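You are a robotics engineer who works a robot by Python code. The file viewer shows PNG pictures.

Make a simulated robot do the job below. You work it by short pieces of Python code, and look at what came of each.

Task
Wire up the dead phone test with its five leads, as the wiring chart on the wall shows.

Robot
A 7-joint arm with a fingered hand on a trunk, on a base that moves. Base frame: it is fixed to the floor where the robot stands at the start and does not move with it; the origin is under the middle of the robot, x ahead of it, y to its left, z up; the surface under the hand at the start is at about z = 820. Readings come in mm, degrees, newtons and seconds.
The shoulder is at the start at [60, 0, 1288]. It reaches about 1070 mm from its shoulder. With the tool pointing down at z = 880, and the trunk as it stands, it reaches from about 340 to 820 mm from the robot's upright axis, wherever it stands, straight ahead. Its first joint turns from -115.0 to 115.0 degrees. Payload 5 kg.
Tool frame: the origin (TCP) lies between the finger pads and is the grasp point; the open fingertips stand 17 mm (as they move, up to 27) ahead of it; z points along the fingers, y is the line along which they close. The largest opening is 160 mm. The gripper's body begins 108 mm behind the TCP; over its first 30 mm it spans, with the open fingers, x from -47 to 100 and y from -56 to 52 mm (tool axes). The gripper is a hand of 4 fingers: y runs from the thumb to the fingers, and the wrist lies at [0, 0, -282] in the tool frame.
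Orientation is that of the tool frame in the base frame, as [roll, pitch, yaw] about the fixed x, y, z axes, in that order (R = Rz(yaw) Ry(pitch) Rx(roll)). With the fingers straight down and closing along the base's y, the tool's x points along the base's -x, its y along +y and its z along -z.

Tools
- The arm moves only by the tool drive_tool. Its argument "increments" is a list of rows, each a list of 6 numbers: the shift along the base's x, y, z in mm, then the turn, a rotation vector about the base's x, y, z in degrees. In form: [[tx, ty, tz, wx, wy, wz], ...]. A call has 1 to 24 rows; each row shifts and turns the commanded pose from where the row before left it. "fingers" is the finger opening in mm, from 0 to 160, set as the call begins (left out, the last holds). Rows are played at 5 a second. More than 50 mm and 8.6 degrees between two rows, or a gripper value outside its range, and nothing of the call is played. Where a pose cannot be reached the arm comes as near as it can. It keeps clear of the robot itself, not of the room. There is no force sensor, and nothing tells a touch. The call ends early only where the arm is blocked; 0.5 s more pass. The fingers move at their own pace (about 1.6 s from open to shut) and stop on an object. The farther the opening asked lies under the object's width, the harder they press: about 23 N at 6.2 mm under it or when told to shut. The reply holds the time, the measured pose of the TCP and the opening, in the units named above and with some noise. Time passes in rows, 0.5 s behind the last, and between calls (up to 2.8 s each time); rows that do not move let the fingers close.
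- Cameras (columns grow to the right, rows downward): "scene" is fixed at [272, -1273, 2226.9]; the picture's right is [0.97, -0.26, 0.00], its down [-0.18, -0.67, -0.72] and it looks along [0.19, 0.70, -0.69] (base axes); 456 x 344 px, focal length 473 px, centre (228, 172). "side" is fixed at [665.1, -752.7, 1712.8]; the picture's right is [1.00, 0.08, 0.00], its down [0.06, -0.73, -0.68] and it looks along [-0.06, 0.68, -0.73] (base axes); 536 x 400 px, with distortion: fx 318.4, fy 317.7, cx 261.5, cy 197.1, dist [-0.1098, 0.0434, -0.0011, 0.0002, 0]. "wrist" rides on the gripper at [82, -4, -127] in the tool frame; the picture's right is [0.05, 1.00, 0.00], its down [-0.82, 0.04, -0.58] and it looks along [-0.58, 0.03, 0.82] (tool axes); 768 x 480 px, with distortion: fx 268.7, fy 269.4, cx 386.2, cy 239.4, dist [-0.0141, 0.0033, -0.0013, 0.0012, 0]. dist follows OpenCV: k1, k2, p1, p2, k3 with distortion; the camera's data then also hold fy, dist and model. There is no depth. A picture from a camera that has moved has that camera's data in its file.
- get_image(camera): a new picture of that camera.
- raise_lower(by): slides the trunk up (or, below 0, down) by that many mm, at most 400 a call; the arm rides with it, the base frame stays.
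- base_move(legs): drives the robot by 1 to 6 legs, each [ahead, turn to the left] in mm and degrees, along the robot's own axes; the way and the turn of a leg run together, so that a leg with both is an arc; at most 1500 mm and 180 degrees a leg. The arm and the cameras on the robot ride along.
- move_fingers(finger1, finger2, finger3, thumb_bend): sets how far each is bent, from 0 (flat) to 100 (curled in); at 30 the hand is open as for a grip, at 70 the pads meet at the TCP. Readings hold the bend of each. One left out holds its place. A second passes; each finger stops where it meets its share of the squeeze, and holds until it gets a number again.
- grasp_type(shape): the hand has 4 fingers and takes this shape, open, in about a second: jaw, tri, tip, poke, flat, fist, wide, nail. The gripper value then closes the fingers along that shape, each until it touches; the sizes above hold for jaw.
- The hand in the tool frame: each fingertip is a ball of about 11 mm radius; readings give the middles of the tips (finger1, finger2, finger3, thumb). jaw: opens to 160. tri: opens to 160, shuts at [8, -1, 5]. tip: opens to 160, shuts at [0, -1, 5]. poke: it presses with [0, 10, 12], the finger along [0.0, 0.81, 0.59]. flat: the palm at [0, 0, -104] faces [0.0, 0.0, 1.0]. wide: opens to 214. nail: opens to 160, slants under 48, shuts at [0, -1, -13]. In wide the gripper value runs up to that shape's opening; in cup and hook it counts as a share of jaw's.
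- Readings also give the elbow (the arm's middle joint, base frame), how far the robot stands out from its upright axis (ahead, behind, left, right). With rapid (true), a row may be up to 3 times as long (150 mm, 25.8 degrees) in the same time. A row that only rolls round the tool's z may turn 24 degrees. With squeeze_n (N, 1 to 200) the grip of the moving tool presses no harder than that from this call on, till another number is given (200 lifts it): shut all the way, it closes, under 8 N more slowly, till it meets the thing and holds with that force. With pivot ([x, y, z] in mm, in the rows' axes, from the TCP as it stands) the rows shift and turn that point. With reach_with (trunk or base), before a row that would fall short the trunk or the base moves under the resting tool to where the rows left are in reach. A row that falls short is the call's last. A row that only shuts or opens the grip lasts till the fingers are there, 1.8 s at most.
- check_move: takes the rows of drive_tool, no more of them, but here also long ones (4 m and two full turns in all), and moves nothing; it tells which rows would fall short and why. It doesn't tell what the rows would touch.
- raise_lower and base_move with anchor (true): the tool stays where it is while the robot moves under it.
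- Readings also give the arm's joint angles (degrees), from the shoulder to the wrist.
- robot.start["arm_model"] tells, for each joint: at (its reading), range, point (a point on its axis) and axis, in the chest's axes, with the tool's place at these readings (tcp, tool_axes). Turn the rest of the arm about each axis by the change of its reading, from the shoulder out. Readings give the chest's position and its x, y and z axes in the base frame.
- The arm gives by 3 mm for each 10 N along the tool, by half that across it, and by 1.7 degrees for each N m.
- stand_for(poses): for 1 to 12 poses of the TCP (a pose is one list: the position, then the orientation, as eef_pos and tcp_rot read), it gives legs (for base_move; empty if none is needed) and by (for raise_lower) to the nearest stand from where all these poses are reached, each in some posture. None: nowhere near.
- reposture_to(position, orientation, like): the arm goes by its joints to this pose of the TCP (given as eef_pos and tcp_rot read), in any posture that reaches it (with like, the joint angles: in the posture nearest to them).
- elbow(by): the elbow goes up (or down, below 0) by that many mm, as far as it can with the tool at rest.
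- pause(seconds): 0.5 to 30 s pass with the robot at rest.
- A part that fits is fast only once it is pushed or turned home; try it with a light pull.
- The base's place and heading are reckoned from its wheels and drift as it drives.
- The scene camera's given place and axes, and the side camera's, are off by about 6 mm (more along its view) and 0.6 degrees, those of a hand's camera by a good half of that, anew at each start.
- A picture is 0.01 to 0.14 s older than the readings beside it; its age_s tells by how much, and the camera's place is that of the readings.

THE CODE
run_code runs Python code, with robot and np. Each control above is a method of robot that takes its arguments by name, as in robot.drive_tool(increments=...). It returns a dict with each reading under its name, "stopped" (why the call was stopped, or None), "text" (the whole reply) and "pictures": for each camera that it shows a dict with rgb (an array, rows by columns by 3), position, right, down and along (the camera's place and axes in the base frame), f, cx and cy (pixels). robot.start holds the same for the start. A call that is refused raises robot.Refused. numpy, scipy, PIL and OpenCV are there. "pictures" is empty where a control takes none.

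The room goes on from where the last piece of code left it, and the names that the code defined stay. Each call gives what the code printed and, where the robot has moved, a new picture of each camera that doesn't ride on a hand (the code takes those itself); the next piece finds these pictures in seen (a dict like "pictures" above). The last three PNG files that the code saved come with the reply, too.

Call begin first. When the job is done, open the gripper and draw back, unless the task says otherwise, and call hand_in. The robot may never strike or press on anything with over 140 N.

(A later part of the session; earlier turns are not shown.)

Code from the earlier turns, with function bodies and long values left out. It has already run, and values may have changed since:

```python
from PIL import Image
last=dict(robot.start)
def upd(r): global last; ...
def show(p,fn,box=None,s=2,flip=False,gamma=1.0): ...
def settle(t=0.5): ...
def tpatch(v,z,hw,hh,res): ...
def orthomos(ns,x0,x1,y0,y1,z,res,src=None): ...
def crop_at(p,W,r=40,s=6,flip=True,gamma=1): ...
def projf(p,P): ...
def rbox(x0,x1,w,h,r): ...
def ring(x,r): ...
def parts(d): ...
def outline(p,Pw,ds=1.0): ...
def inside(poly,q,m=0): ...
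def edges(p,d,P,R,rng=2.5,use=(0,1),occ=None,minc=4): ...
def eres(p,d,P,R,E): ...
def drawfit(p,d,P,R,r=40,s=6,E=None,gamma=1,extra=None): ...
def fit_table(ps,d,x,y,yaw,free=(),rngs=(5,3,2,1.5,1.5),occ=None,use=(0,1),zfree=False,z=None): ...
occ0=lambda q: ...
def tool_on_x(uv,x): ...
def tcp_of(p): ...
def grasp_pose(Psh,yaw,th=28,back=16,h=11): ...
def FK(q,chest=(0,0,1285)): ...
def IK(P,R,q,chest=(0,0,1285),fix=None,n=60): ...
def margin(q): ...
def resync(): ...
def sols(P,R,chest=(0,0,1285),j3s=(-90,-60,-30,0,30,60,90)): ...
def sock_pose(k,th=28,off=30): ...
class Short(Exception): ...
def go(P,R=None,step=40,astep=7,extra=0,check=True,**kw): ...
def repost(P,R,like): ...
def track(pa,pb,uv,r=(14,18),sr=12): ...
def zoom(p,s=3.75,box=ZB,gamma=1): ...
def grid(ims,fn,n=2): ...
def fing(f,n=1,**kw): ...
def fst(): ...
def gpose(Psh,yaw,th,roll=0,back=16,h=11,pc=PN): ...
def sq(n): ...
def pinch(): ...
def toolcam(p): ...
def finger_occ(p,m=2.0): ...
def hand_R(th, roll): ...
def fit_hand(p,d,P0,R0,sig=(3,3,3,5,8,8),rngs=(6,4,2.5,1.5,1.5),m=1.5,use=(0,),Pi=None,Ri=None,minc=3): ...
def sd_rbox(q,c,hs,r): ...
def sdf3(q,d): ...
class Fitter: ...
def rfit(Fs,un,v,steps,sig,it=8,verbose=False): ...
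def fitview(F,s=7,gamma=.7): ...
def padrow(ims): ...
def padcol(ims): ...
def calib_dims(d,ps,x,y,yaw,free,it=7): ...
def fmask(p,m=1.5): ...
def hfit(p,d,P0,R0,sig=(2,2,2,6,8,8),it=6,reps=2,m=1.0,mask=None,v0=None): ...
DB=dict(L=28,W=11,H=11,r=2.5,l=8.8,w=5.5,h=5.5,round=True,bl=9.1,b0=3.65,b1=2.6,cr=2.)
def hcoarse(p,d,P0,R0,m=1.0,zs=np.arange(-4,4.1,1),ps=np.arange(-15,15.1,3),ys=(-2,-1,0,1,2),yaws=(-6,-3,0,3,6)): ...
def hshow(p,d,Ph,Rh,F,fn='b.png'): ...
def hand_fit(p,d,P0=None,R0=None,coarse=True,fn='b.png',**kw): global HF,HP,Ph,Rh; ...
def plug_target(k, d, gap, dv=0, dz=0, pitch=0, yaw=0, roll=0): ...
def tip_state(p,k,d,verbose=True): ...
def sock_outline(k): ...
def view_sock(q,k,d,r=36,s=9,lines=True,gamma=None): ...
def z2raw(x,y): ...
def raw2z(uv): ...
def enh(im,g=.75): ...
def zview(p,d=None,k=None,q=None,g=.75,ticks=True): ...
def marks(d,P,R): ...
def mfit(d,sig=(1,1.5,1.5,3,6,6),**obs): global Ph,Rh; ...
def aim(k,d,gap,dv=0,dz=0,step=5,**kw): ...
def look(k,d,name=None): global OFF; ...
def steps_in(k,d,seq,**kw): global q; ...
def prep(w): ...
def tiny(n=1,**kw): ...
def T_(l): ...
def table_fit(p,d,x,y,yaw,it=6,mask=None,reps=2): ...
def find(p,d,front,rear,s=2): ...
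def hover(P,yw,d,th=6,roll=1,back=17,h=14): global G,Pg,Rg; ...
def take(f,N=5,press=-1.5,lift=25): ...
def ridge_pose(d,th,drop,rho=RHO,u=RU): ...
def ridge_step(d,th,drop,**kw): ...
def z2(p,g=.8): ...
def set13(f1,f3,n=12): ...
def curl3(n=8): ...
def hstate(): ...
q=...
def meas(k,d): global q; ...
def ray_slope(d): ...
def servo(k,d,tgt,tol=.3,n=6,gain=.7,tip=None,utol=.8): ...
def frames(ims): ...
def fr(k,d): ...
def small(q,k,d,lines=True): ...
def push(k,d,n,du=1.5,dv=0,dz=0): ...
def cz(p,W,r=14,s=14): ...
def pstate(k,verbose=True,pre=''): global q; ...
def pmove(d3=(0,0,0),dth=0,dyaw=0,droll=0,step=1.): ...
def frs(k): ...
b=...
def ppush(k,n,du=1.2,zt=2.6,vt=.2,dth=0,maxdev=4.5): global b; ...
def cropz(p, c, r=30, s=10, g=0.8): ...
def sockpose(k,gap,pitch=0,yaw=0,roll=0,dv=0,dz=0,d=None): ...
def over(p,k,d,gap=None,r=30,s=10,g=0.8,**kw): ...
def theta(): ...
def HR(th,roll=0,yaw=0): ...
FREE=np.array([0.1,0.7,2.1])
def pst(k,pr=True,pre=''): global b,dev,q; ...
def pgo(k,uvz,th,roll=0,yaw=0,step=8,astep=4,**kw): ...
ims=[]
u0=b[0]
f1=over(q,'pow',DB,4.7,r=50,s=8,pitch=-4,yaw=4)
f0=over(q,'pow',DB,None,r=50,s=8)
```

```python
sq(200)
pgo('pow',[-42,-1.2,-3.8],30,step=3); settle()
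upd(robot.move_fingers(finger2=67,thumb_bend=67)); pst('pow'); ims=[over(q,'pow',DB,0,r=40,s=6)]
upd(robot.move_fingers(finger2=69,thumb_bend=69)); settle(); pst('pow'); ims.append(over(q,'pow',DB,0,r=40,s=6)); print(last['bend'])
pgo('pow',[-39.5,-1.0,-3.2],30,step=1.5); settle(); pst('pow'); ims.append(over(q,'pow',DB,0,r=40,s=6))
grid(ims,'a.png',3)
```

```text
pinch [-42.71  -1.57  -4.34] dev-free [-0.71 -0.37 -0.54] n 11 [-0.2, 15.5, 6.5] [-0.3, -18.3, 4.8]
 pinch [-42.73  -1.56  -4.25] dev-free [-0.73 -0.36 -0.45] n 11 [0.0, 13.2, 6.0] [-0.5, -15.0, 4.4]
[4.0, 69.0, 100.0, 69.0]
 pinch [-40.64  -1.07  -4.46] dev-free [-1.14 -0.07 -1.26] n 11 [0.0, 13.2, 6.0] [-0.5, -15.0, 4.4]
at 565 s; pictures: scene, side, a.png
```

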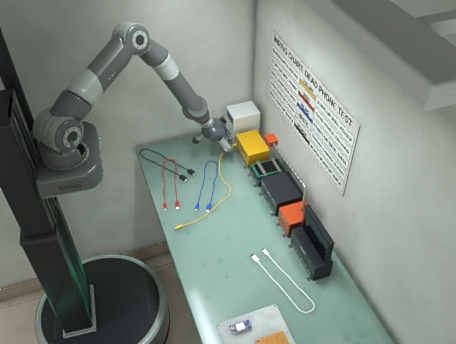

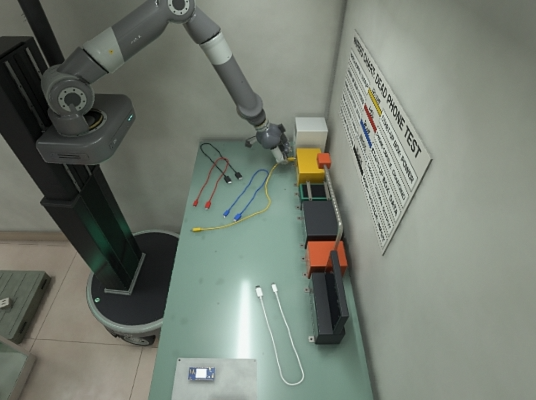

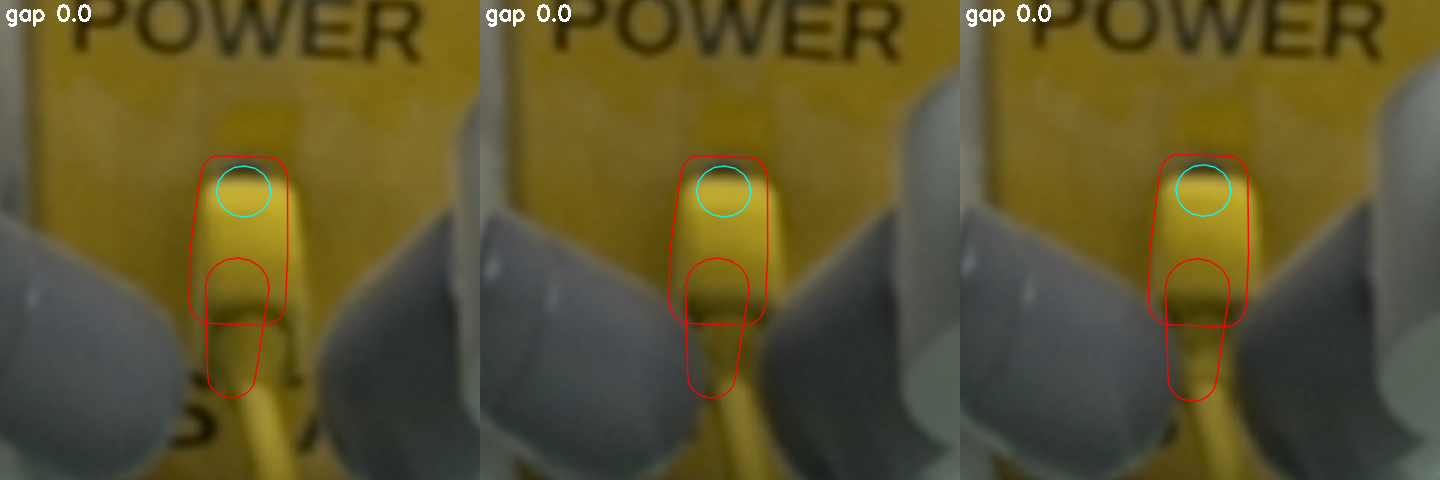

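```python
upd(robot.move_fingers(finger2=69.8,thumb_bend=69.8)); settle(); pst('pow'); ims=[over(q,'pow',DB,0,r=40,s=5)]; print(last['bend'])
pgo('pow',[-39,0.2,0.8],30,step=1.0); settle(); pst('pow'); ims.append(over(q,'pow',DB,0,r=40,s=5))
for u in (-37.5,-36):
    pgo('pow',[u,0.2,0.8],30,step=1.5); settle()
    pst('pow'); ims.append(over(q,'pow',DB,0,r=40,s=5))
grid(ims,'a.png',4)
```

```text
pinch [-40.62  -1.05  -4.39] dev-free [-1.12 -0.05 -1.19] n 11 [0.0, 13.2, 6.0] [-0.5, -15.0, 4.4]
[4.0, 69.0, 100.0, 69.0]
 pinch [-40.43  -0.17   0.07] dev-free [-1.43 -0.37 -0.73] n 13 [-0.3, 12.7, 7.4] [-0.5, -15.0, 4.4]
 pinch [-38.86  -0.41  -0.17] dev-free [-1.36 -0.61 -0.97] n 14 [-0.1, 12.6, 5.7] [-0.4, -15.7, 5.0]
 pinch [-38.32  -0.15   0.36] dev-free [-2.32 -0.35 -0.44] n 14 [-0.1, 12.6, 5.7] [-0.4, -15.7, 5.0]
at 570 s; pictures: scene, side, a.png
```

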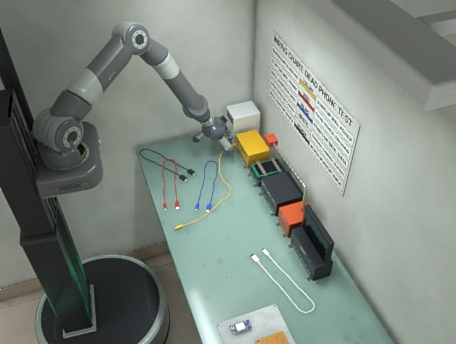

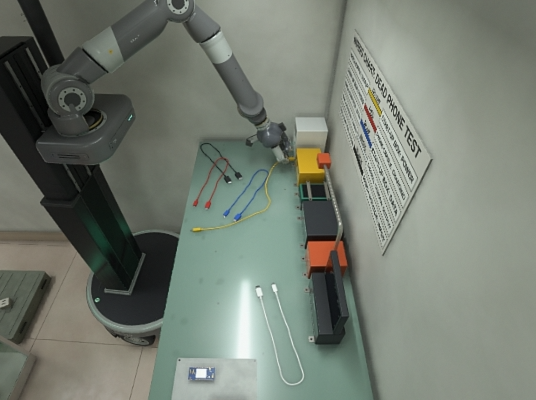

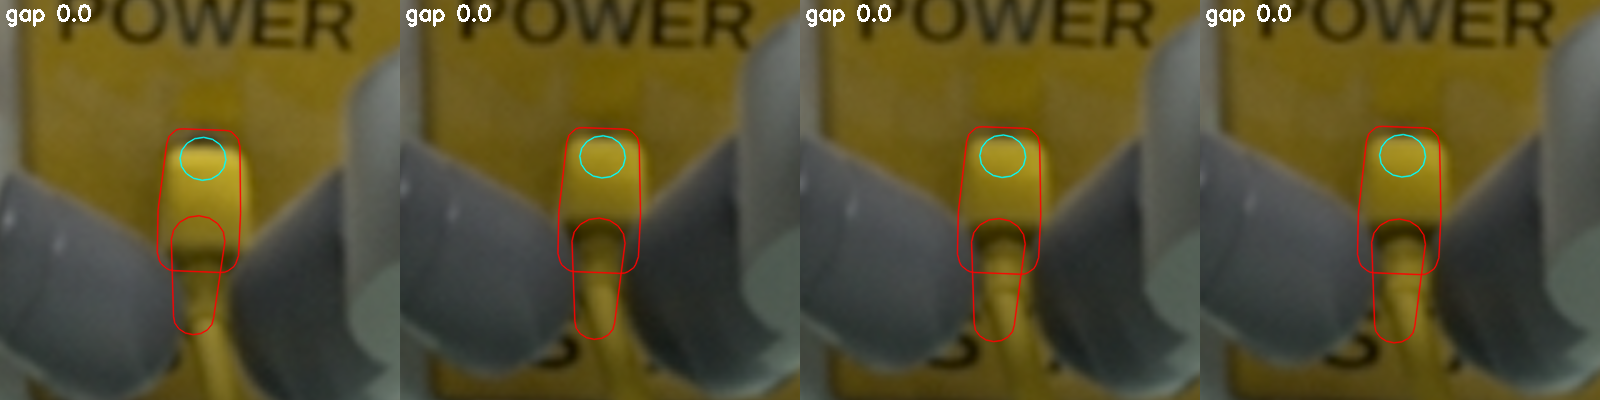

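```python
ims=[]
u=-36
for i in range(6):
    u+=1.2
    pgo('pow',[u,0.6,0.8],30,step=1.5); settle()
    pst('pow'); ims.append(over(q,'pow',DB,0,r=30,s=8))
    if (dev-FREE)[0]<-5: break
grid(ims,'a.png',3)
```

```text
pinch [-35.73  -0.15   0.96] dev-free [-0.93 -0.75  0.16] n 15 [-0.1, 12.6, 5.7] [-0.4, -15.7, 5.0]
 pinch [-34.43   0.17   0.87] dev-free [-0.83 -0.43  0.07] n 15 [-0.1, 12.6, 5.7] [-0.4, -15.7, 5.0]
 pinch [-32.31   0.67   0.91] dev-free [0.09 0.07 0.11] n 15 [0.2, 13.7, 6.0] [0.0, -17.0, 5.5]
 pinch [-31.62   0.37   0.89] dev-free [-0.42 -0.23  0.09] n 15 [0.2, 13.7, 6.0] [0.0, -17.0, 5.5]
 pinch [-31.1    0.18   0.95] dev-free [-1.1  -0.42  0.15] n 15 [0.2, 13.7, 6.0] [0.0, -17.0, 5.5]
 pinch [-29.65  -0.35   1.07] dev-free [-0.85 -0.95  0.27] n 16 [0.2, 13.7, 6.0] [0.0, -17.0, 5.5]
at 576 s; pictures: scene, side, a.png
```

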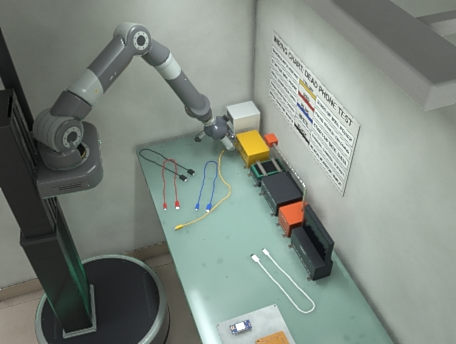

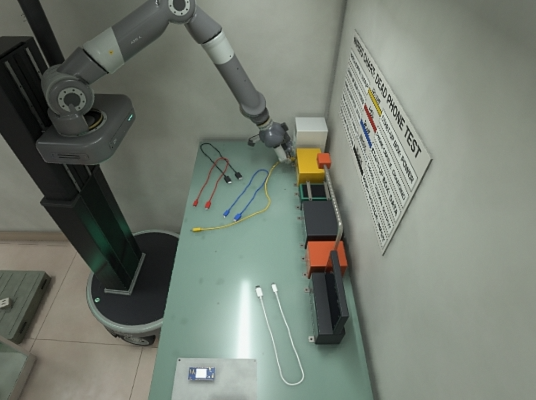

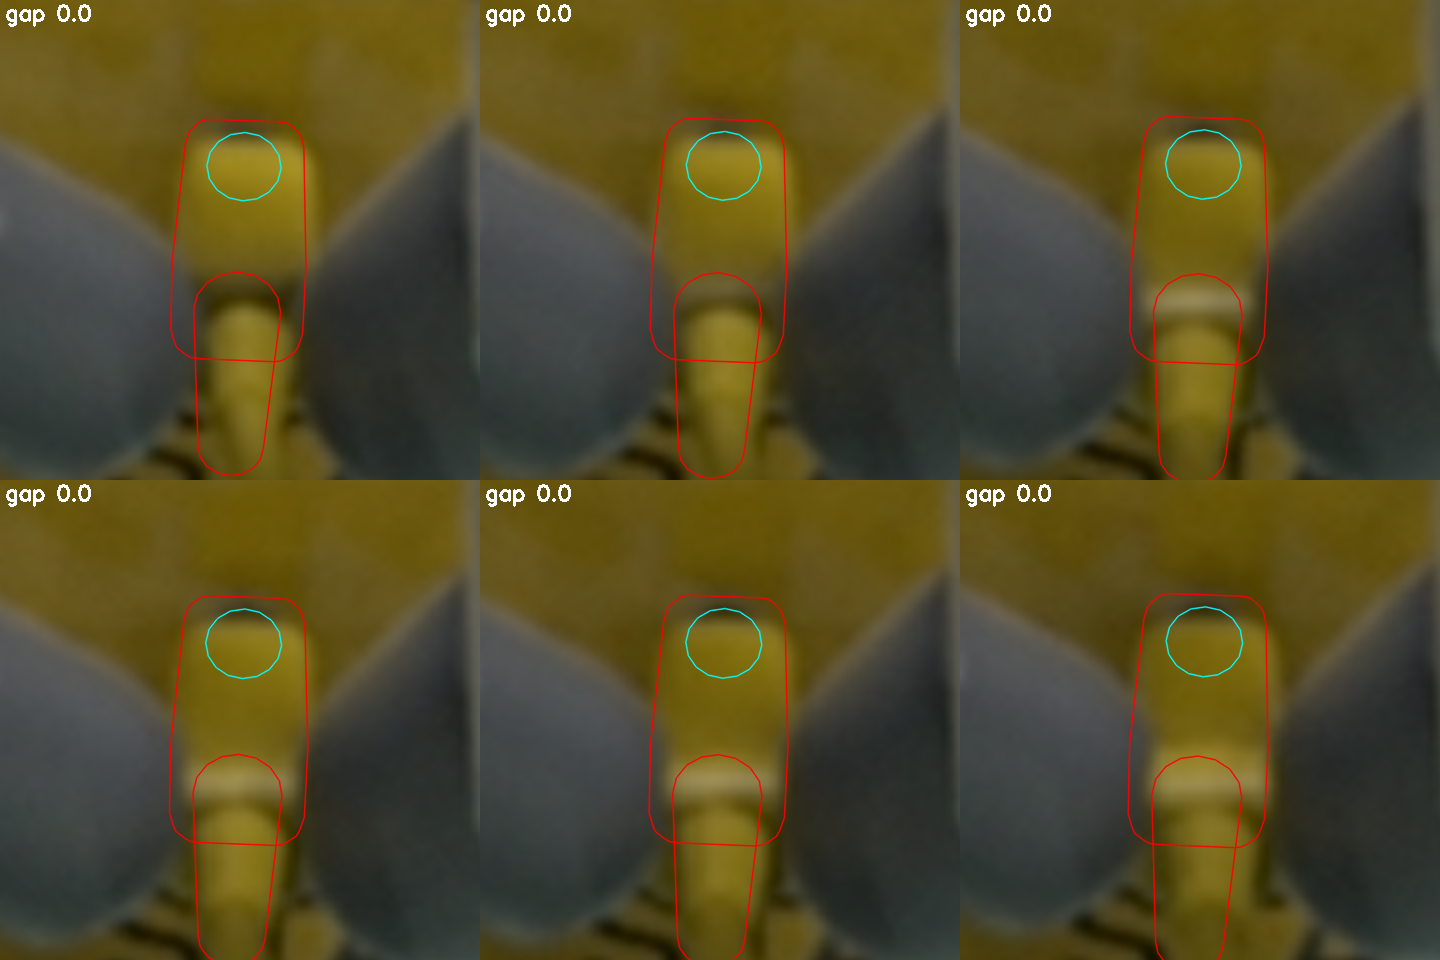

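```python
upd(robot.move_fingers(finger2=65,thumb_bend=65))
pgo('pow',[-39.5,-0.8,-2.6],30,step=3); settle()
upd(robot.move_fingers(finger2=68,thumb_bend=68)); pst('pow'); ims=[over(q,'pow',DB,0,r=30,s=8)]
upd(robot.move_fingers(finger2=71,thumb_bend=71)); settle(1); pst('pow'); ims.append(over(q,'pow',DB,0,r=30,s=8)); print(last['bend'])
pgo('pow',[-38.5,0.4,0.4],30,step=1.0); settle(); pst('pow'); ims.append(over(q,'pow',DB,0,r=30,s=8))
grid(ims,'a.png',3)
```

```text
pinch [-39.67  -1.75  -2.11] dev-free [-0.17 -0.95  0.49] n 12 [0.2, 15.6, 6.0] [-0.3, -16.7, 4.3]
 pinch [-39.84  -1.67  -2.  ] dev-free [-0.34 -0.87  0.6 ] n 12 [-0.1, 14.9, 6.2] [0.5, -8.9, 2.1]
[4.0, 68.0, 100.0, 72.0]
 pinch [-39.59  -0.81   0.38] dev-free [-1.09 -1.21 -0.02] n 13 [-0.1, 14.9, 6.2] [0.5, -8.9, 2.1]
at 583 s; pictures: scene, side, a.png
```

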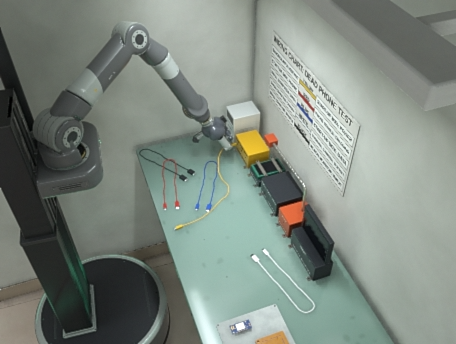

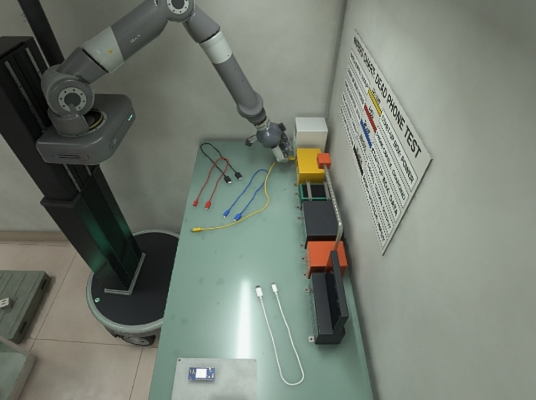

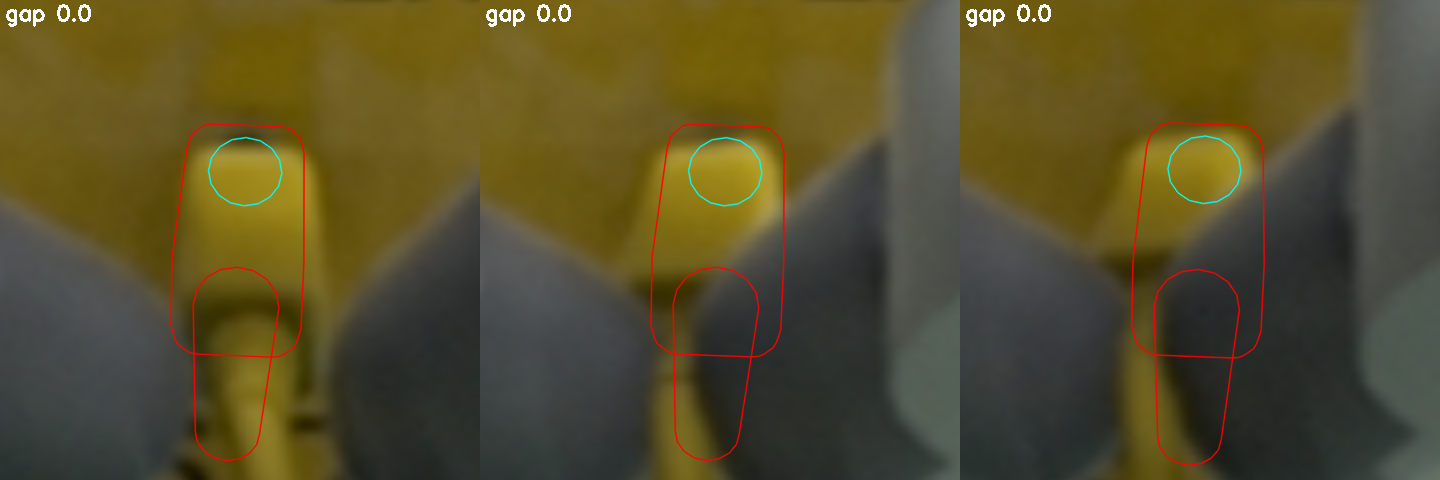

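```python
def pc():
    f=np.array(last['fingertips']); c=(f[1]+f[3])/2; c[1]+=1.0; return c
PCH=pc(); print(PCH)
pst('pow'); u=b[0]+1
ims=[]
for i in range(6):
    pgo('pow',[u,0.0,0.2],30,step=1.5); settle()
    pst('pow'); ims.append(over(q,'pow',DB,0,r=30,s=8))
    if (dev-FREE)[0]<-5: break
    u+=1.3
grid(ims,'a.png',3)
```

```text
[0.2  4.   4.15]
 pinch [-40.19   3.19   1.03] dev-free [-1.09 -1.21 -0.01] n 13 [-0.1, 14.9, 6.2] [0.5, -8.9, 2.1]
 pinch [-40.21   0.37   0.64] dev-free [-1.02  0.37  0.44] n 14 [-0.4, 12.3, 5.9] [-0.3, -14.2, 4.0]
 pinch [-40.    -0.56   0.52] dev-free [-2.11 -0.56  0.32] n 13 [0.2, 16.1, 6.7] [-0.7, -8.2, 2.4]
go err [-3.8   0.45  2.4 ] [ 0.27 -0.08  0.25]
 pinch [-39.83  -0.47   0.24] dev-free [-3.24 -0.47  0.04] n 13 [0.2, 16.1, 6.7] [-0.7, -8.2, 2.4]
go err [-5.49  1.54  1.6 ] [0.17 0.02 0.1 ]
 pinch [-39.55  -0.06  -0.23] dev-free [-4.25 -0.06 -0.43] n 13 [0.2, 16.1, 6.7] [-0.7, -8.2, 2.4]
go err [-6.29  1.42  1.8 ] [0.17 0.02 0.1 ]
 pinch [-39.08  -0.     0.1 ] dev-free [-5.09 -0.   -0.1 ] n 12 [0.2, 16.1, 6.7] [-0.7, -8.2, 2.4]
at 588 s; pictures: scene, side, a.png
```

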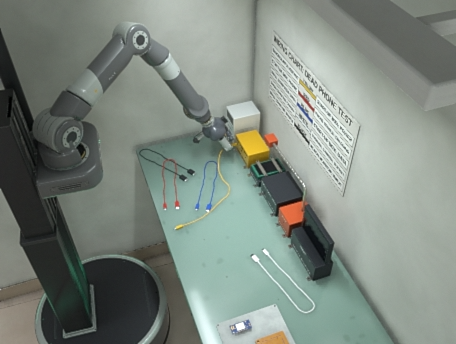

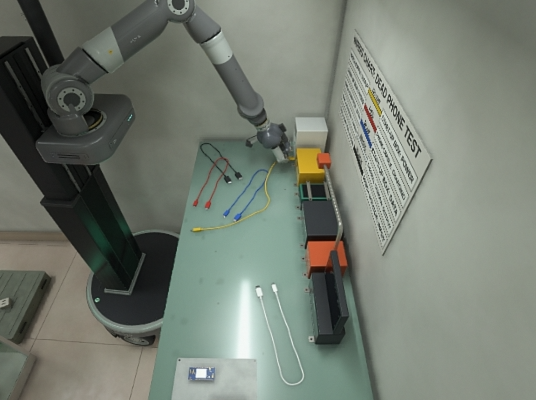

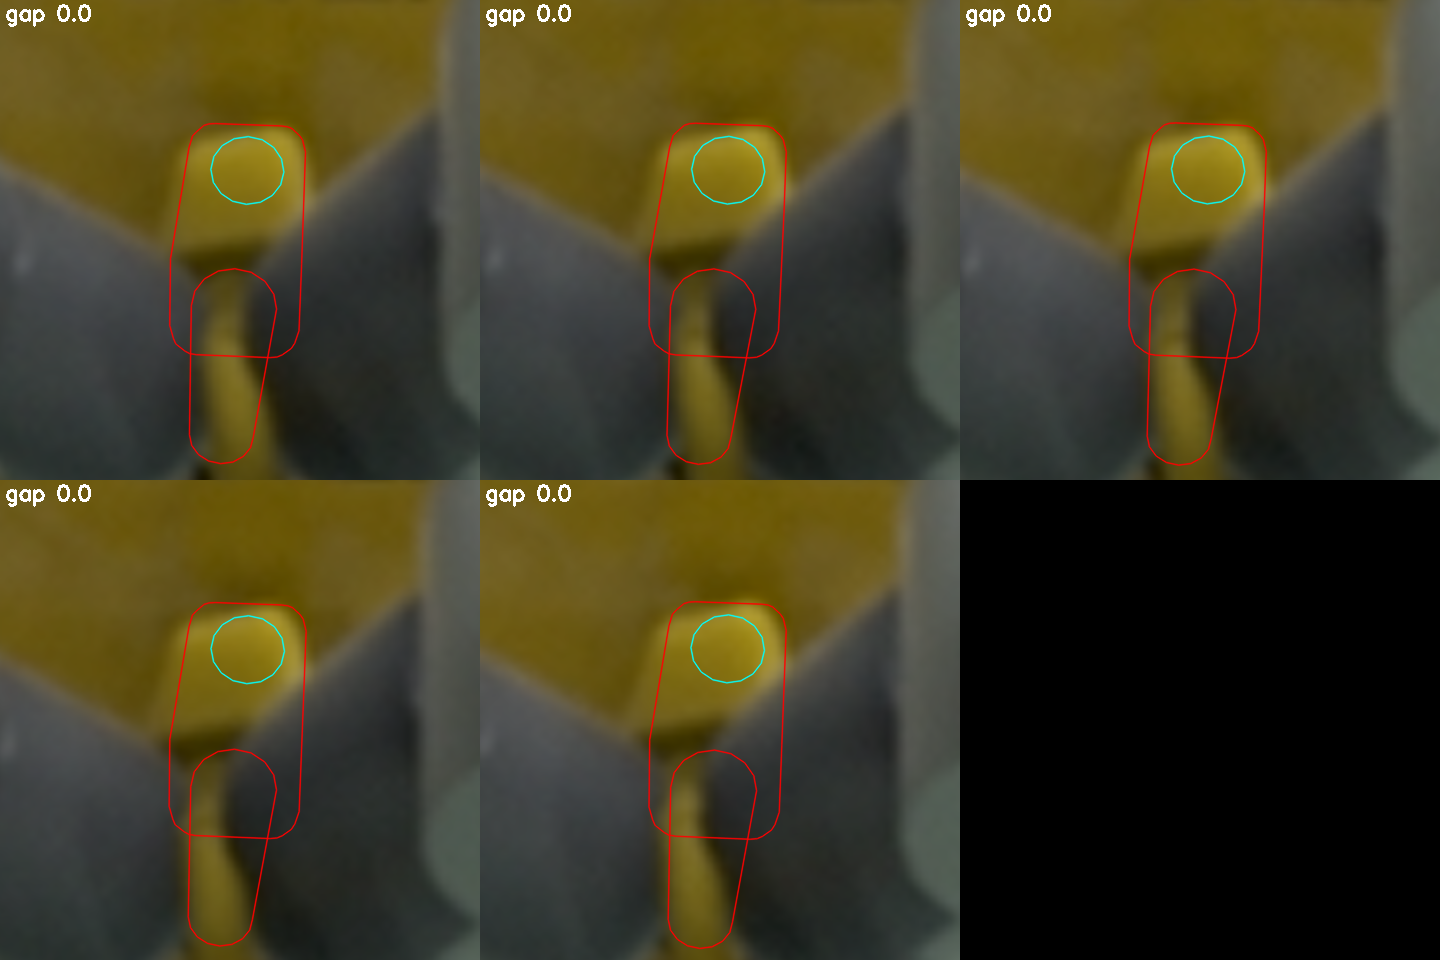

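```python
ims=[]
u=-34.3
for v,z in [(-1.5,-1.2),(-2.5,-2.5),(-1.5,-3.8),(-3.5,-2.5),(-1.0,-2.2),(-2.0,-2.2)]:
    pgo('pow',[u,v,z],30,step=1.0); settle()
    pst('pow'); ims.append(over(q,'pow',DB,4.5,r=30,s=8))
grid(ims,'a.png',3)
```

```text
go err [-4.91  0.75  1.3 ] [0.17 0.02 0.2 ]
 pinch [-39.01  -1.2   -1.59] dev-free [-4.71  0.3  -0.39] n 13 [0.2, 16.1, 6.7] [0.0, -7.0, 2.1]
go err [-4.7   0.24  0.7 ] [0.26 0.02 0.35]
 pinch [-38.78  -2.04  -2.72] dev-free [-4.48  0.46 -0.22] n 12 [0.2, 16.1, 6.7] [0.0, -7.0, 2.1]
go err [-4.91  0.05  2.9 ] [0.26 0.02 0.35]
 pinch [-38.8   -1.32  -3.21] dev-free [-4.5   0.18  0.59] n 12 [0.2, 16.1, 6.7] [0.0, -7.0, 2.1]
go err [-4.99  1.44  0.9 ] [0.35 0.03 0.4 ]
 pinch [-38.77  -2.52  -2.23] dev-free [-4.47  0.98  0.27] n 13 [0.2, 16.1, 6.7] [0.0, -7.0, 2.1]
go err [-4.47  0.65  1.7 ] [0.35 0.03 0.4 ]
 pinch [-38.56  -1.34  -2.3 ] dev-free [-4.26 -0.34 -0.1 ] n 13 [0.2, 16.1, 6.7] [0.0, -7.0, 2.1]
go err [-4.46  1.44  1.8 ] [0.26 0.02 0.35]
 pinch [-38.51  -1.64  -2.16] dev-free [-4.21  0.36  0.04] n 13 [0.2, 16.1, 6.7] [0.0, -7.0, 2.1]
at 596 s; pictures: scene, side, a.png
```

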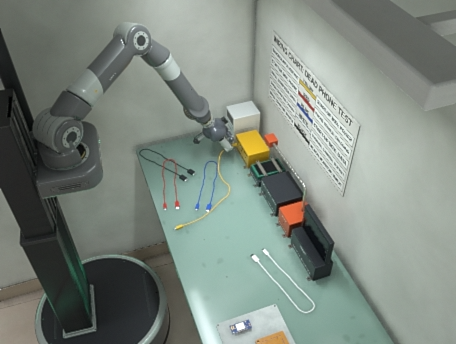

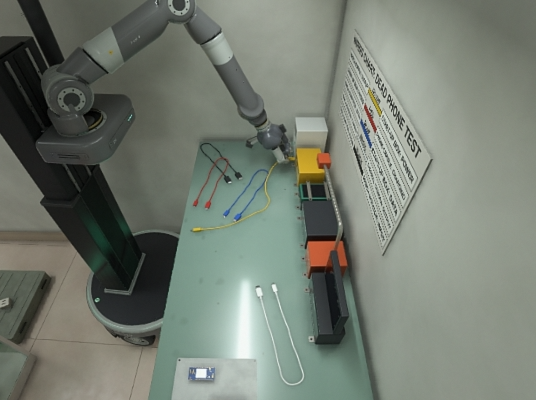

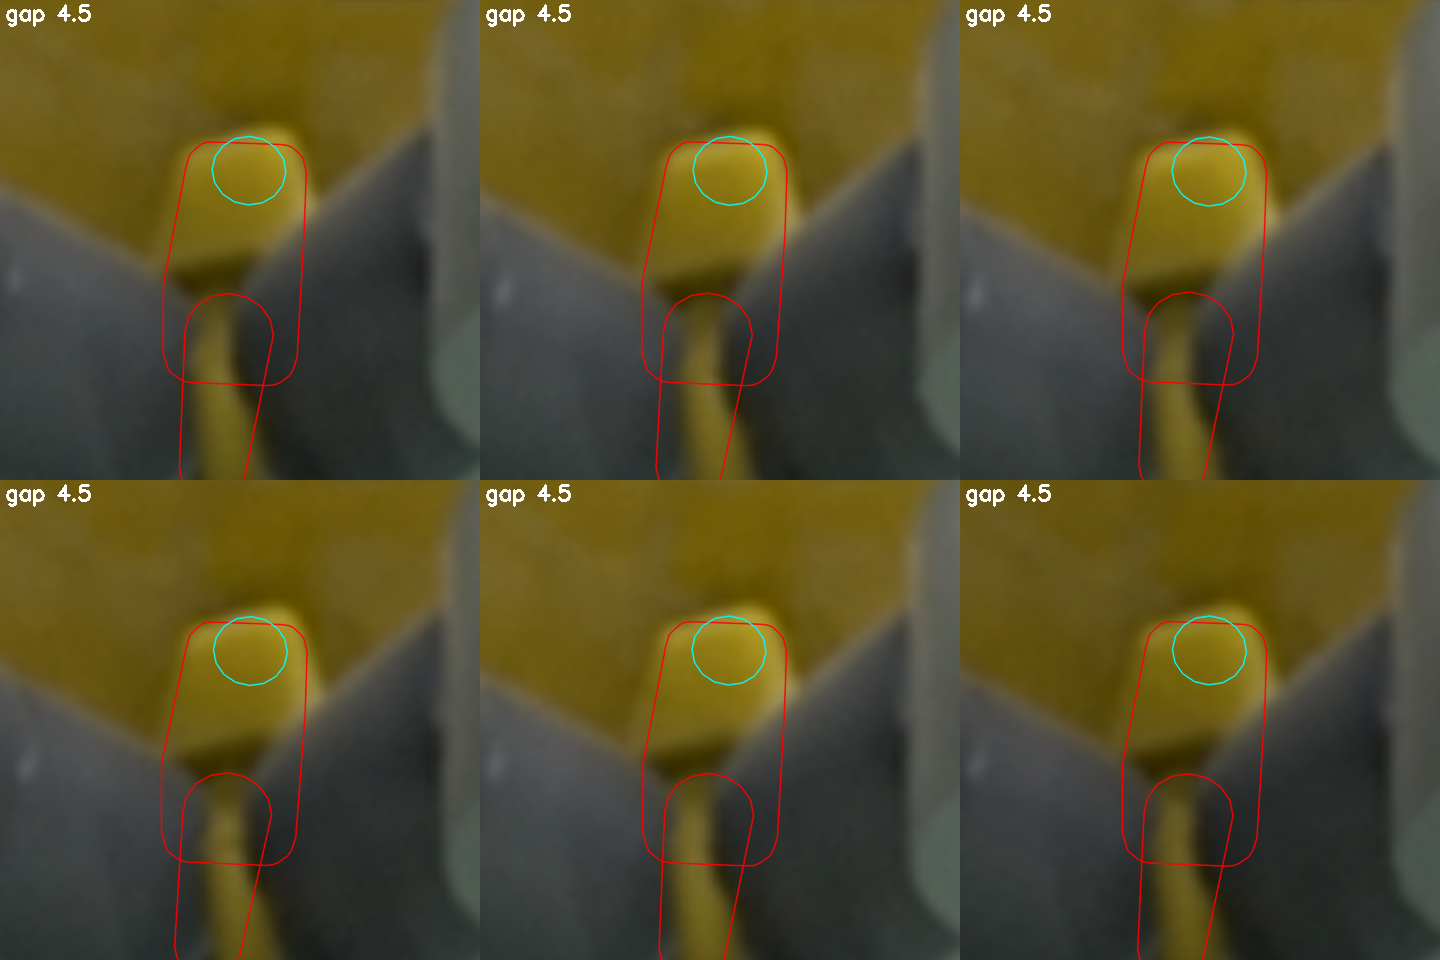

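```python
ims=[]
for u in [-36.5,-38,-39,-40,-40.7,-41.4,-42.1,-42.8]:
    pgo('pow',[u,-1.8,-2.0],30,step=1.0); settle()
    pst('pow',pre=str(u)); ims.append(over(q,'pow',DB,4.5,r=25,s=8))
    if (dev-FREE)[0]>2.5: break
grid(ims,'a.png',4)
```

```text
-36.5 pinch [-38.64  -1.97  -1.63] dev-free [-2.14 -0.17  0.37] n 13 [0.2, 16.1, 6.7] [0.0, -7.0, 2.1]
-38 pinch [-38.72  -2.01  -1.73] dev-free [-0.72 -0.21  0.27] n 13 [0.2, 16.1, 6.7] [0.0, -7.0, 2.1]
-39 pinch [-38.82  -1.93  -1.04] dev-free [ 0.18 -0.13  0.96] n 13 [0.2, 16.1, 6.7] [0.0, -7.0, 2.1]
-40 pinch [-39.    -2.43  -1.  ] dev-free [ 1.   -0.63  1.  ] n 13 [-0.7, 16.7, 7.2] [0.0, -7.0, 2.1]
-40.7 pinch [-39.14  -2.36  -1.05] dev-free [ 1.56 -0.56  0.95] n 13 [-0.7, 16.7, 7.2] [0.0, -7.0, 2.1]
-41.4 pinch [-39.32  -2.86  -1.1 ] dev-free [ 2.08 -1.06  0.9 ] n 13 [-0.7, 16.7, 7.2] [0.0, -7.0, 2.1]
-42.1 pinch [-39.67  -3.24  -1.15] dev-free [ 2.43 -1.44  0.85] n 13 [-0.7, 16.7, 7.2] [0.0, -7.0, 2.1]
-42.8 pinch [-39.68  -3.24  -1.15] dev-free [ 3.12 -1.44  0.85] n 13 [-0.7, 16.7, 7.2] [0.0, -7.0, 2.1]
at 603 s; pictures: scene, side, a.png
```

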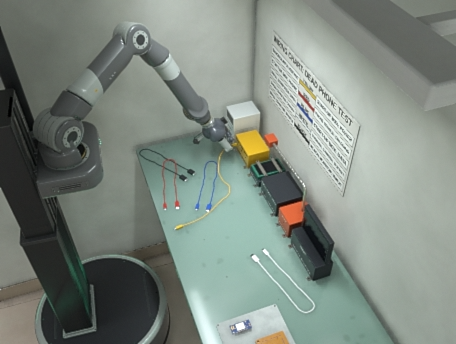

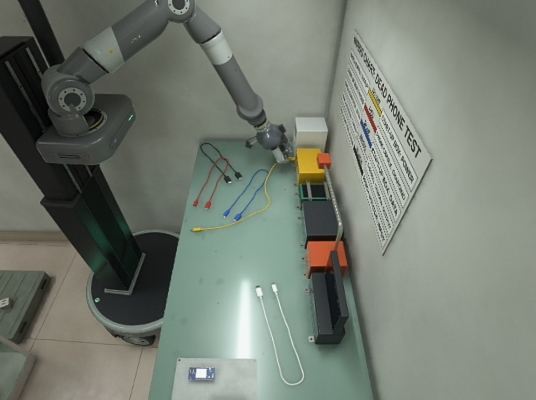

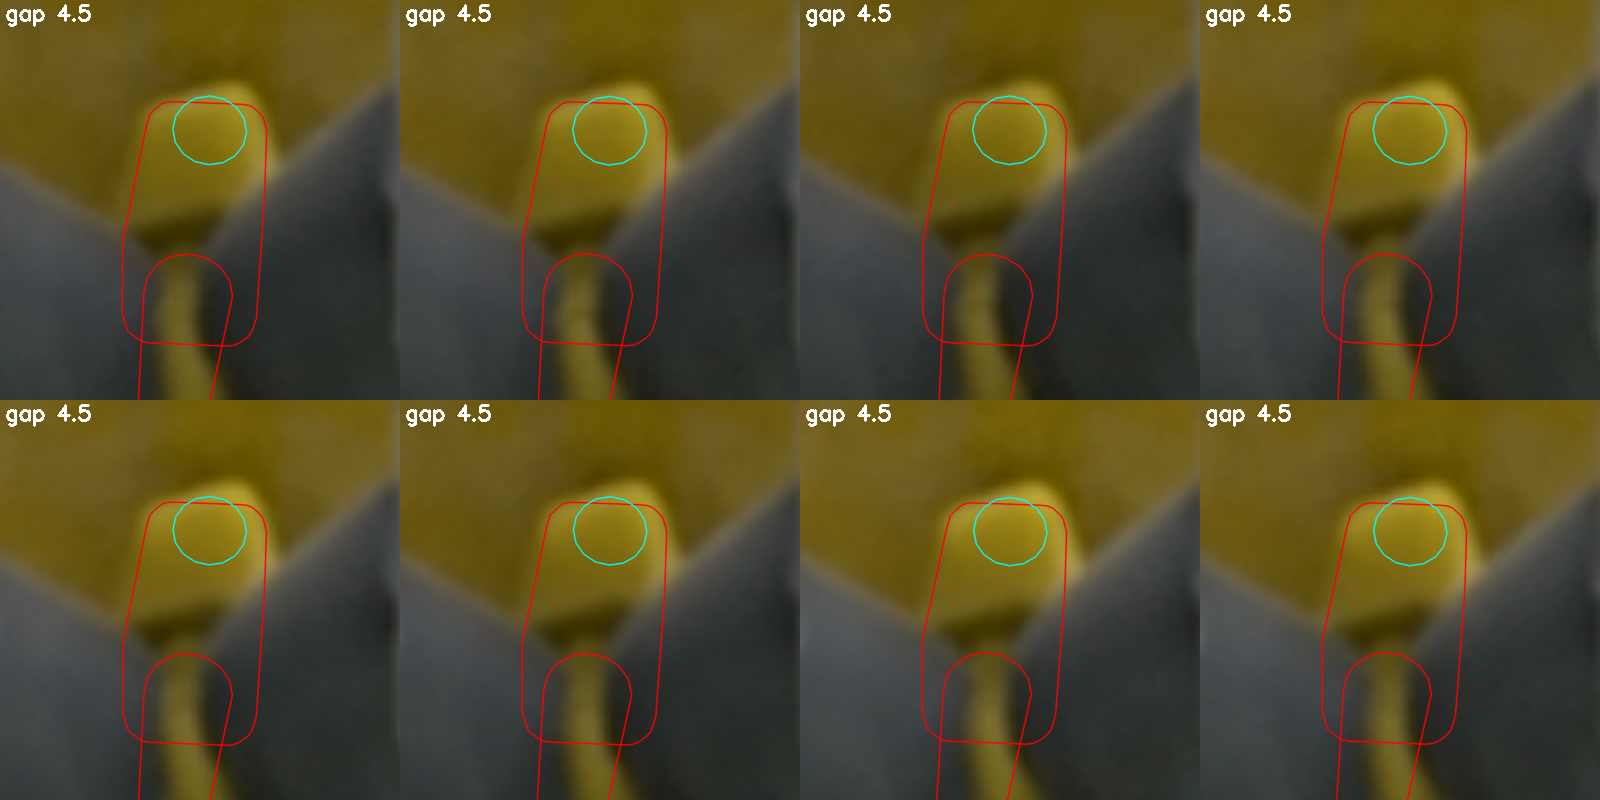

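```python
ims=[]
for u in [-38,-35,-33.5,-32.3,-31.2,-30.2]:
    pgo('pow',[u,-2.0,-2.2],30,step=1.5); settle()
    pst('pow',pre=str(u)); ims.append(over(q,'pow',DB,4.5,r=25,s=8))
    if b[0]>-34: break
pgo('pow',[b[0]-0.3,-2.0,-2.2],30,step=2); settle(); pst('pow'); ims.append(over(q,'pow',DB,4.5,r=25,s=8))
grid(ims,'a.png',4)
```

```text
-38 pinch [-39.2   -2.6   -1.66] dev-free [-1.2  -0.6   0.54] n 13 [-0.7, 16.7, 7.2] [-0.5, -5.9, 0.9]
go err [-4.66 -0.1   2.  ] [0.16 0.11 0.2 ]
-35 pinch [-39.03  -2.72  -2.65] dev-free [-4.03 -0.72 -0.45] n 12 [-0.7, 16.7, 7.2] [-0.5, -5.9, 0.9]
go err [-5.85 -0.03  1.6 ] [0.16 0.12 0.3 ]
-33.5 pinch [-38.72  -2.53  -2.97] dev-free [-5.22 -0.53 -0.77] n 12 [-0.7, 16.7, 7.2] [-0.5, -5.9, 0.9]
go err [-6.05 -0.63  0.9 ] [0.15 0.21 0.4 ]
-32.3 pinch [-38.65  -2.55  -3.18] dev-free [-6.35 -0.55 -0.98] n 12 [-0.7, 16.7, 7.2] [-0.5, -5.9, 0.9]
go err [-4.44 -0.53  1.1 ] [0.16 0.12 0.3 ]
-31.2 pinch [-35.83  -2.14  -2.19] dev-free [-4.63 -0.14  0.01] n 14 [-0.7, 16.7, 7.2] [-0.5, -5.9, 0.9]
go err [-5.94  0.09  2.  ] [0.16 0.12 0.4 ]
-30.2 pinch [-34.84  -2.33  -2.22] dev-free [-4.64 -0.33 -0.02] n 15 [-0.7, 16.7, 7.2] [-0.5, -5.9, 0.9]
 pinch [-35.29  -2.61  -2.25] dev-free [-0.15 -0.61 -0.05] n 14 [-0.7, 16.7, 7.2] [-0.5, -5.9, 0.9]
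at 611 s; pictures: scene, side, a.png
```

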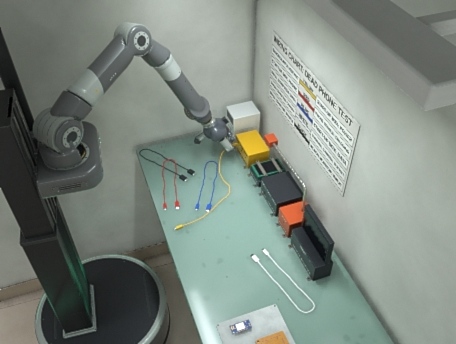

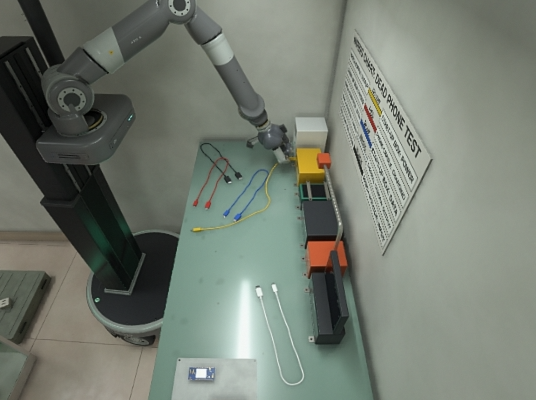

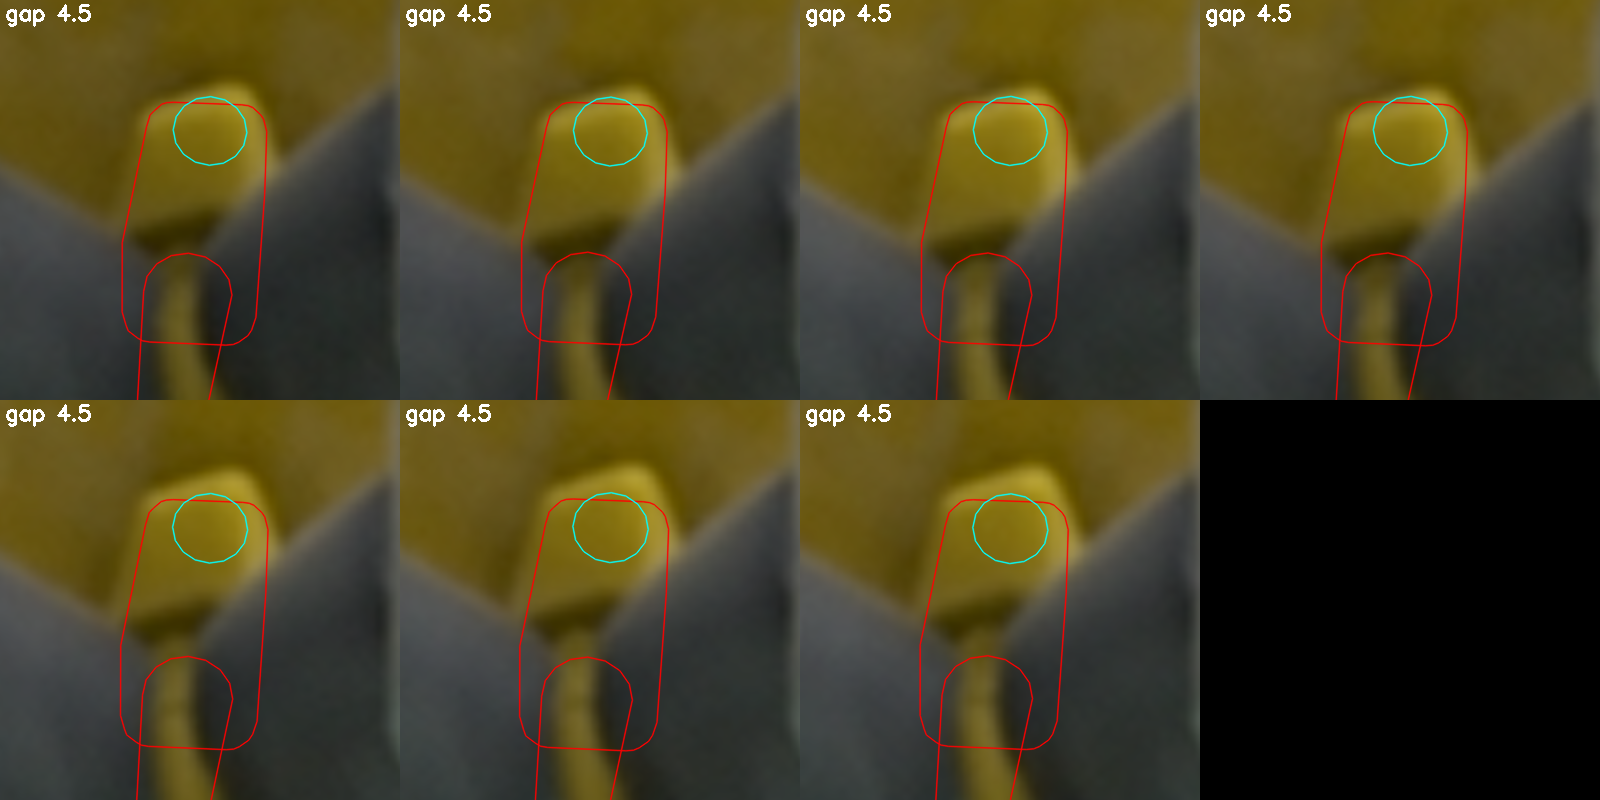

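```python
ims=[]
for u in [-31.5,-30,-28.8,-27.6,-26.4,-25.2]:
    pgo('pow',[u,-2.0,-2.2],30,step=2); settle()
    pst('pow',pre=str(u)); ims.append(over(q,'pow',DB,0,r=25,s=8,roll=-17))
    if (dev-FREE)[0]<-8: break
pgo('pow',[b[0]-0.5,-2.0,-2.2],30,step=2); settle(); pst('pow'); ims.append(over(q,'pow',DB,0,r=25,s=8,roll=-17))
grid(ims,'a.png',4)
```

```text
go err [-4.74  0.1   1.7 ] [ 0.18 -0.08  0.2 ]
-31.5 pinch [-34.96  -2.61  -2.36] dev-free [-3.46 -0.61 -0.16] n 15 [-0.7, 16.7, 7.2] [-0.5, -5.9, 0.9]
go err [-6.04  0.17  1.8 ] [0.08 0.11 0.25]
-30 pinch [-34.73  -2.5   -2.34] dev-free [-4.73 -0.5  -0.14] n 15 [-0.7, 16.7, 7.2] [-0.5, -5.9, 0.9]
go err [-7.03 -0.04  1.5 ] [0.08 0.11 0.35]
-28.8 pinch [-34.55  -2.62  -2.76] dev-free [-5.75 -0.62 -0.56] n 14 [-0.7, 16.7, 7.2] [-0.5, -5.9, 0.9]
go err [-8.33 -0.64  1.4 ] [0.15 0.31 0.5 ]
-27.6 pinch [-34.42  -3.6   -4.16] dev-free [-6.82 -1.6  -1.96] n 13 [-0.6, 12.1, 4.3] [0.6, -12.9, 4.4]
go err [-7.73 -2.05 -1.9 ] [0.16 0.21 0.2 ]
-26.4 pinch [-34.16  -4.24  -5.6 ] dev-free [-7.76 -2.24 -3.4 ] n 13 [-0.2, 17.1, 6.9] [-0.3, -4.6, 0.1]
go err [-8.82 -2.25 -2.3 ] [0.15 0.31 0.2 ]
-25.2 pinch [-34.03  -4.3   -5.87] dev-free [-8.83 -2.3  -3.67] n 13 [-0.2, 17.1, 6.9] [-0.3, -4.6, 0.1]
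 pinch [-35.58  -3.64  -3.87] dev-free [-1.04 -1.64 -1.67] n 14 [-0.2, 17.1, 6.9] [0.2, -3.8, -0.3]
at 619 s; pictures: scene, side, a.png
```

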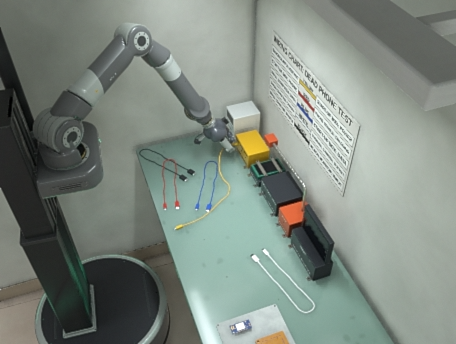

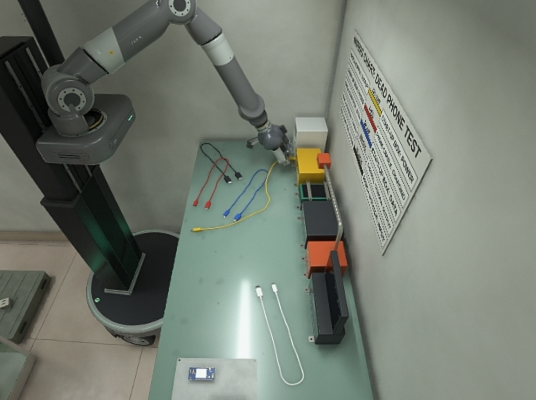

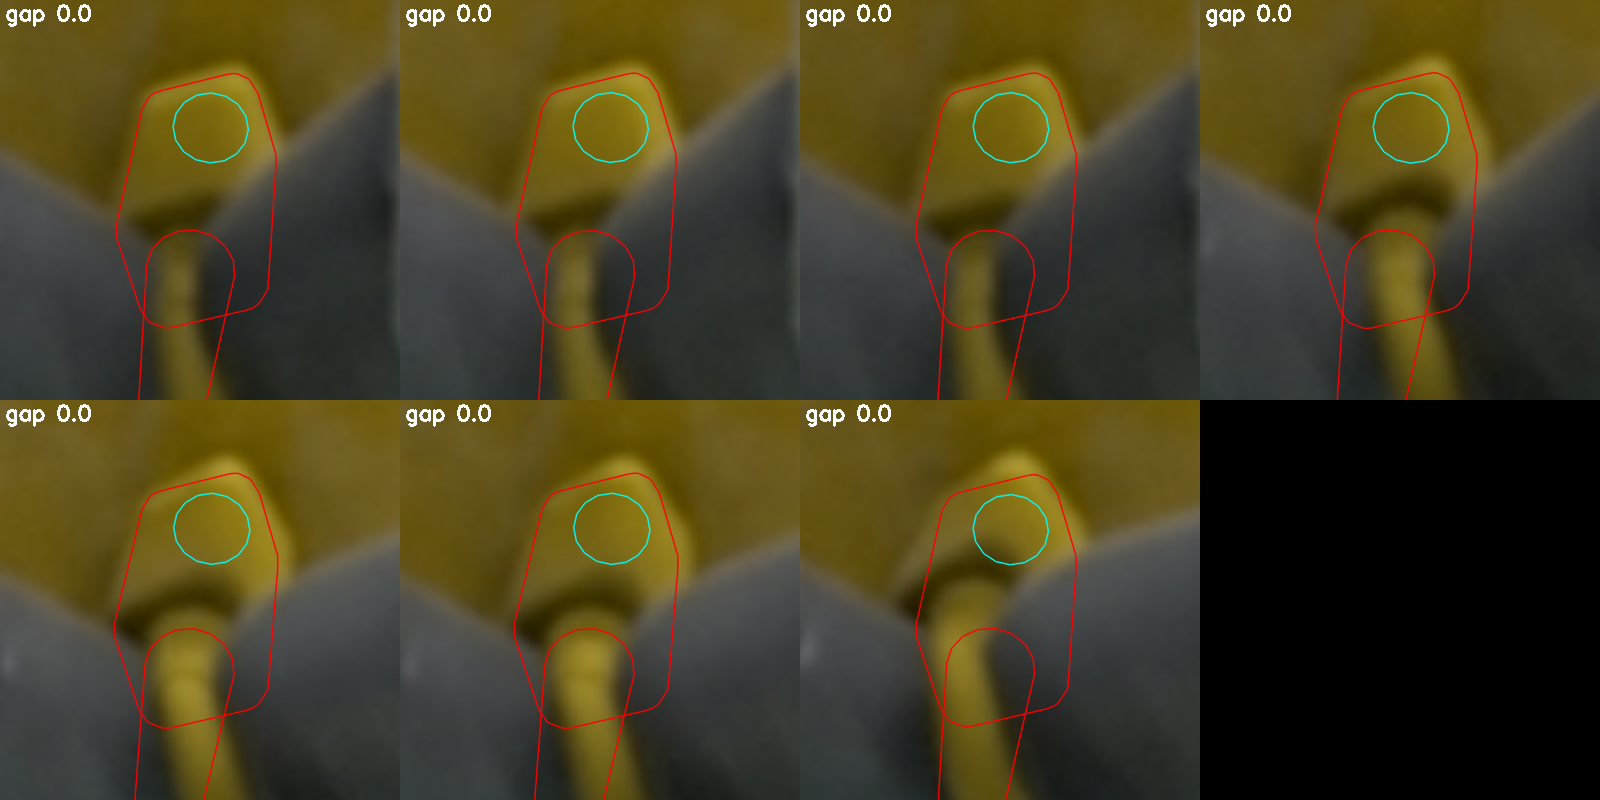

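```python
upd(robot.move_fingers(finger2=63,thumb_bend=63))
PCH=np.array([0,0,5.])
pgo('pow',[-42,-2,10],30,step=8)
pgo('pow',[-30,0,40],12,step=10); settle()
pst('pow')
grid([over(q,'pow',DB,g_,r=32,s=7,roll=-30) for g_ in (None,0,1.5)],'a.png',3)
show(q,'w.png',None,1.5,True)
```

```text
pinch [-31.09  -2.14  40.48] dev-free [-1.09 -2.14  0.48] n 20 [-0.5, 25.3, 6.3] [-0.1, -26.8, 4.2]
at 623 s; pictures: scene, side, a.png, w.png
```

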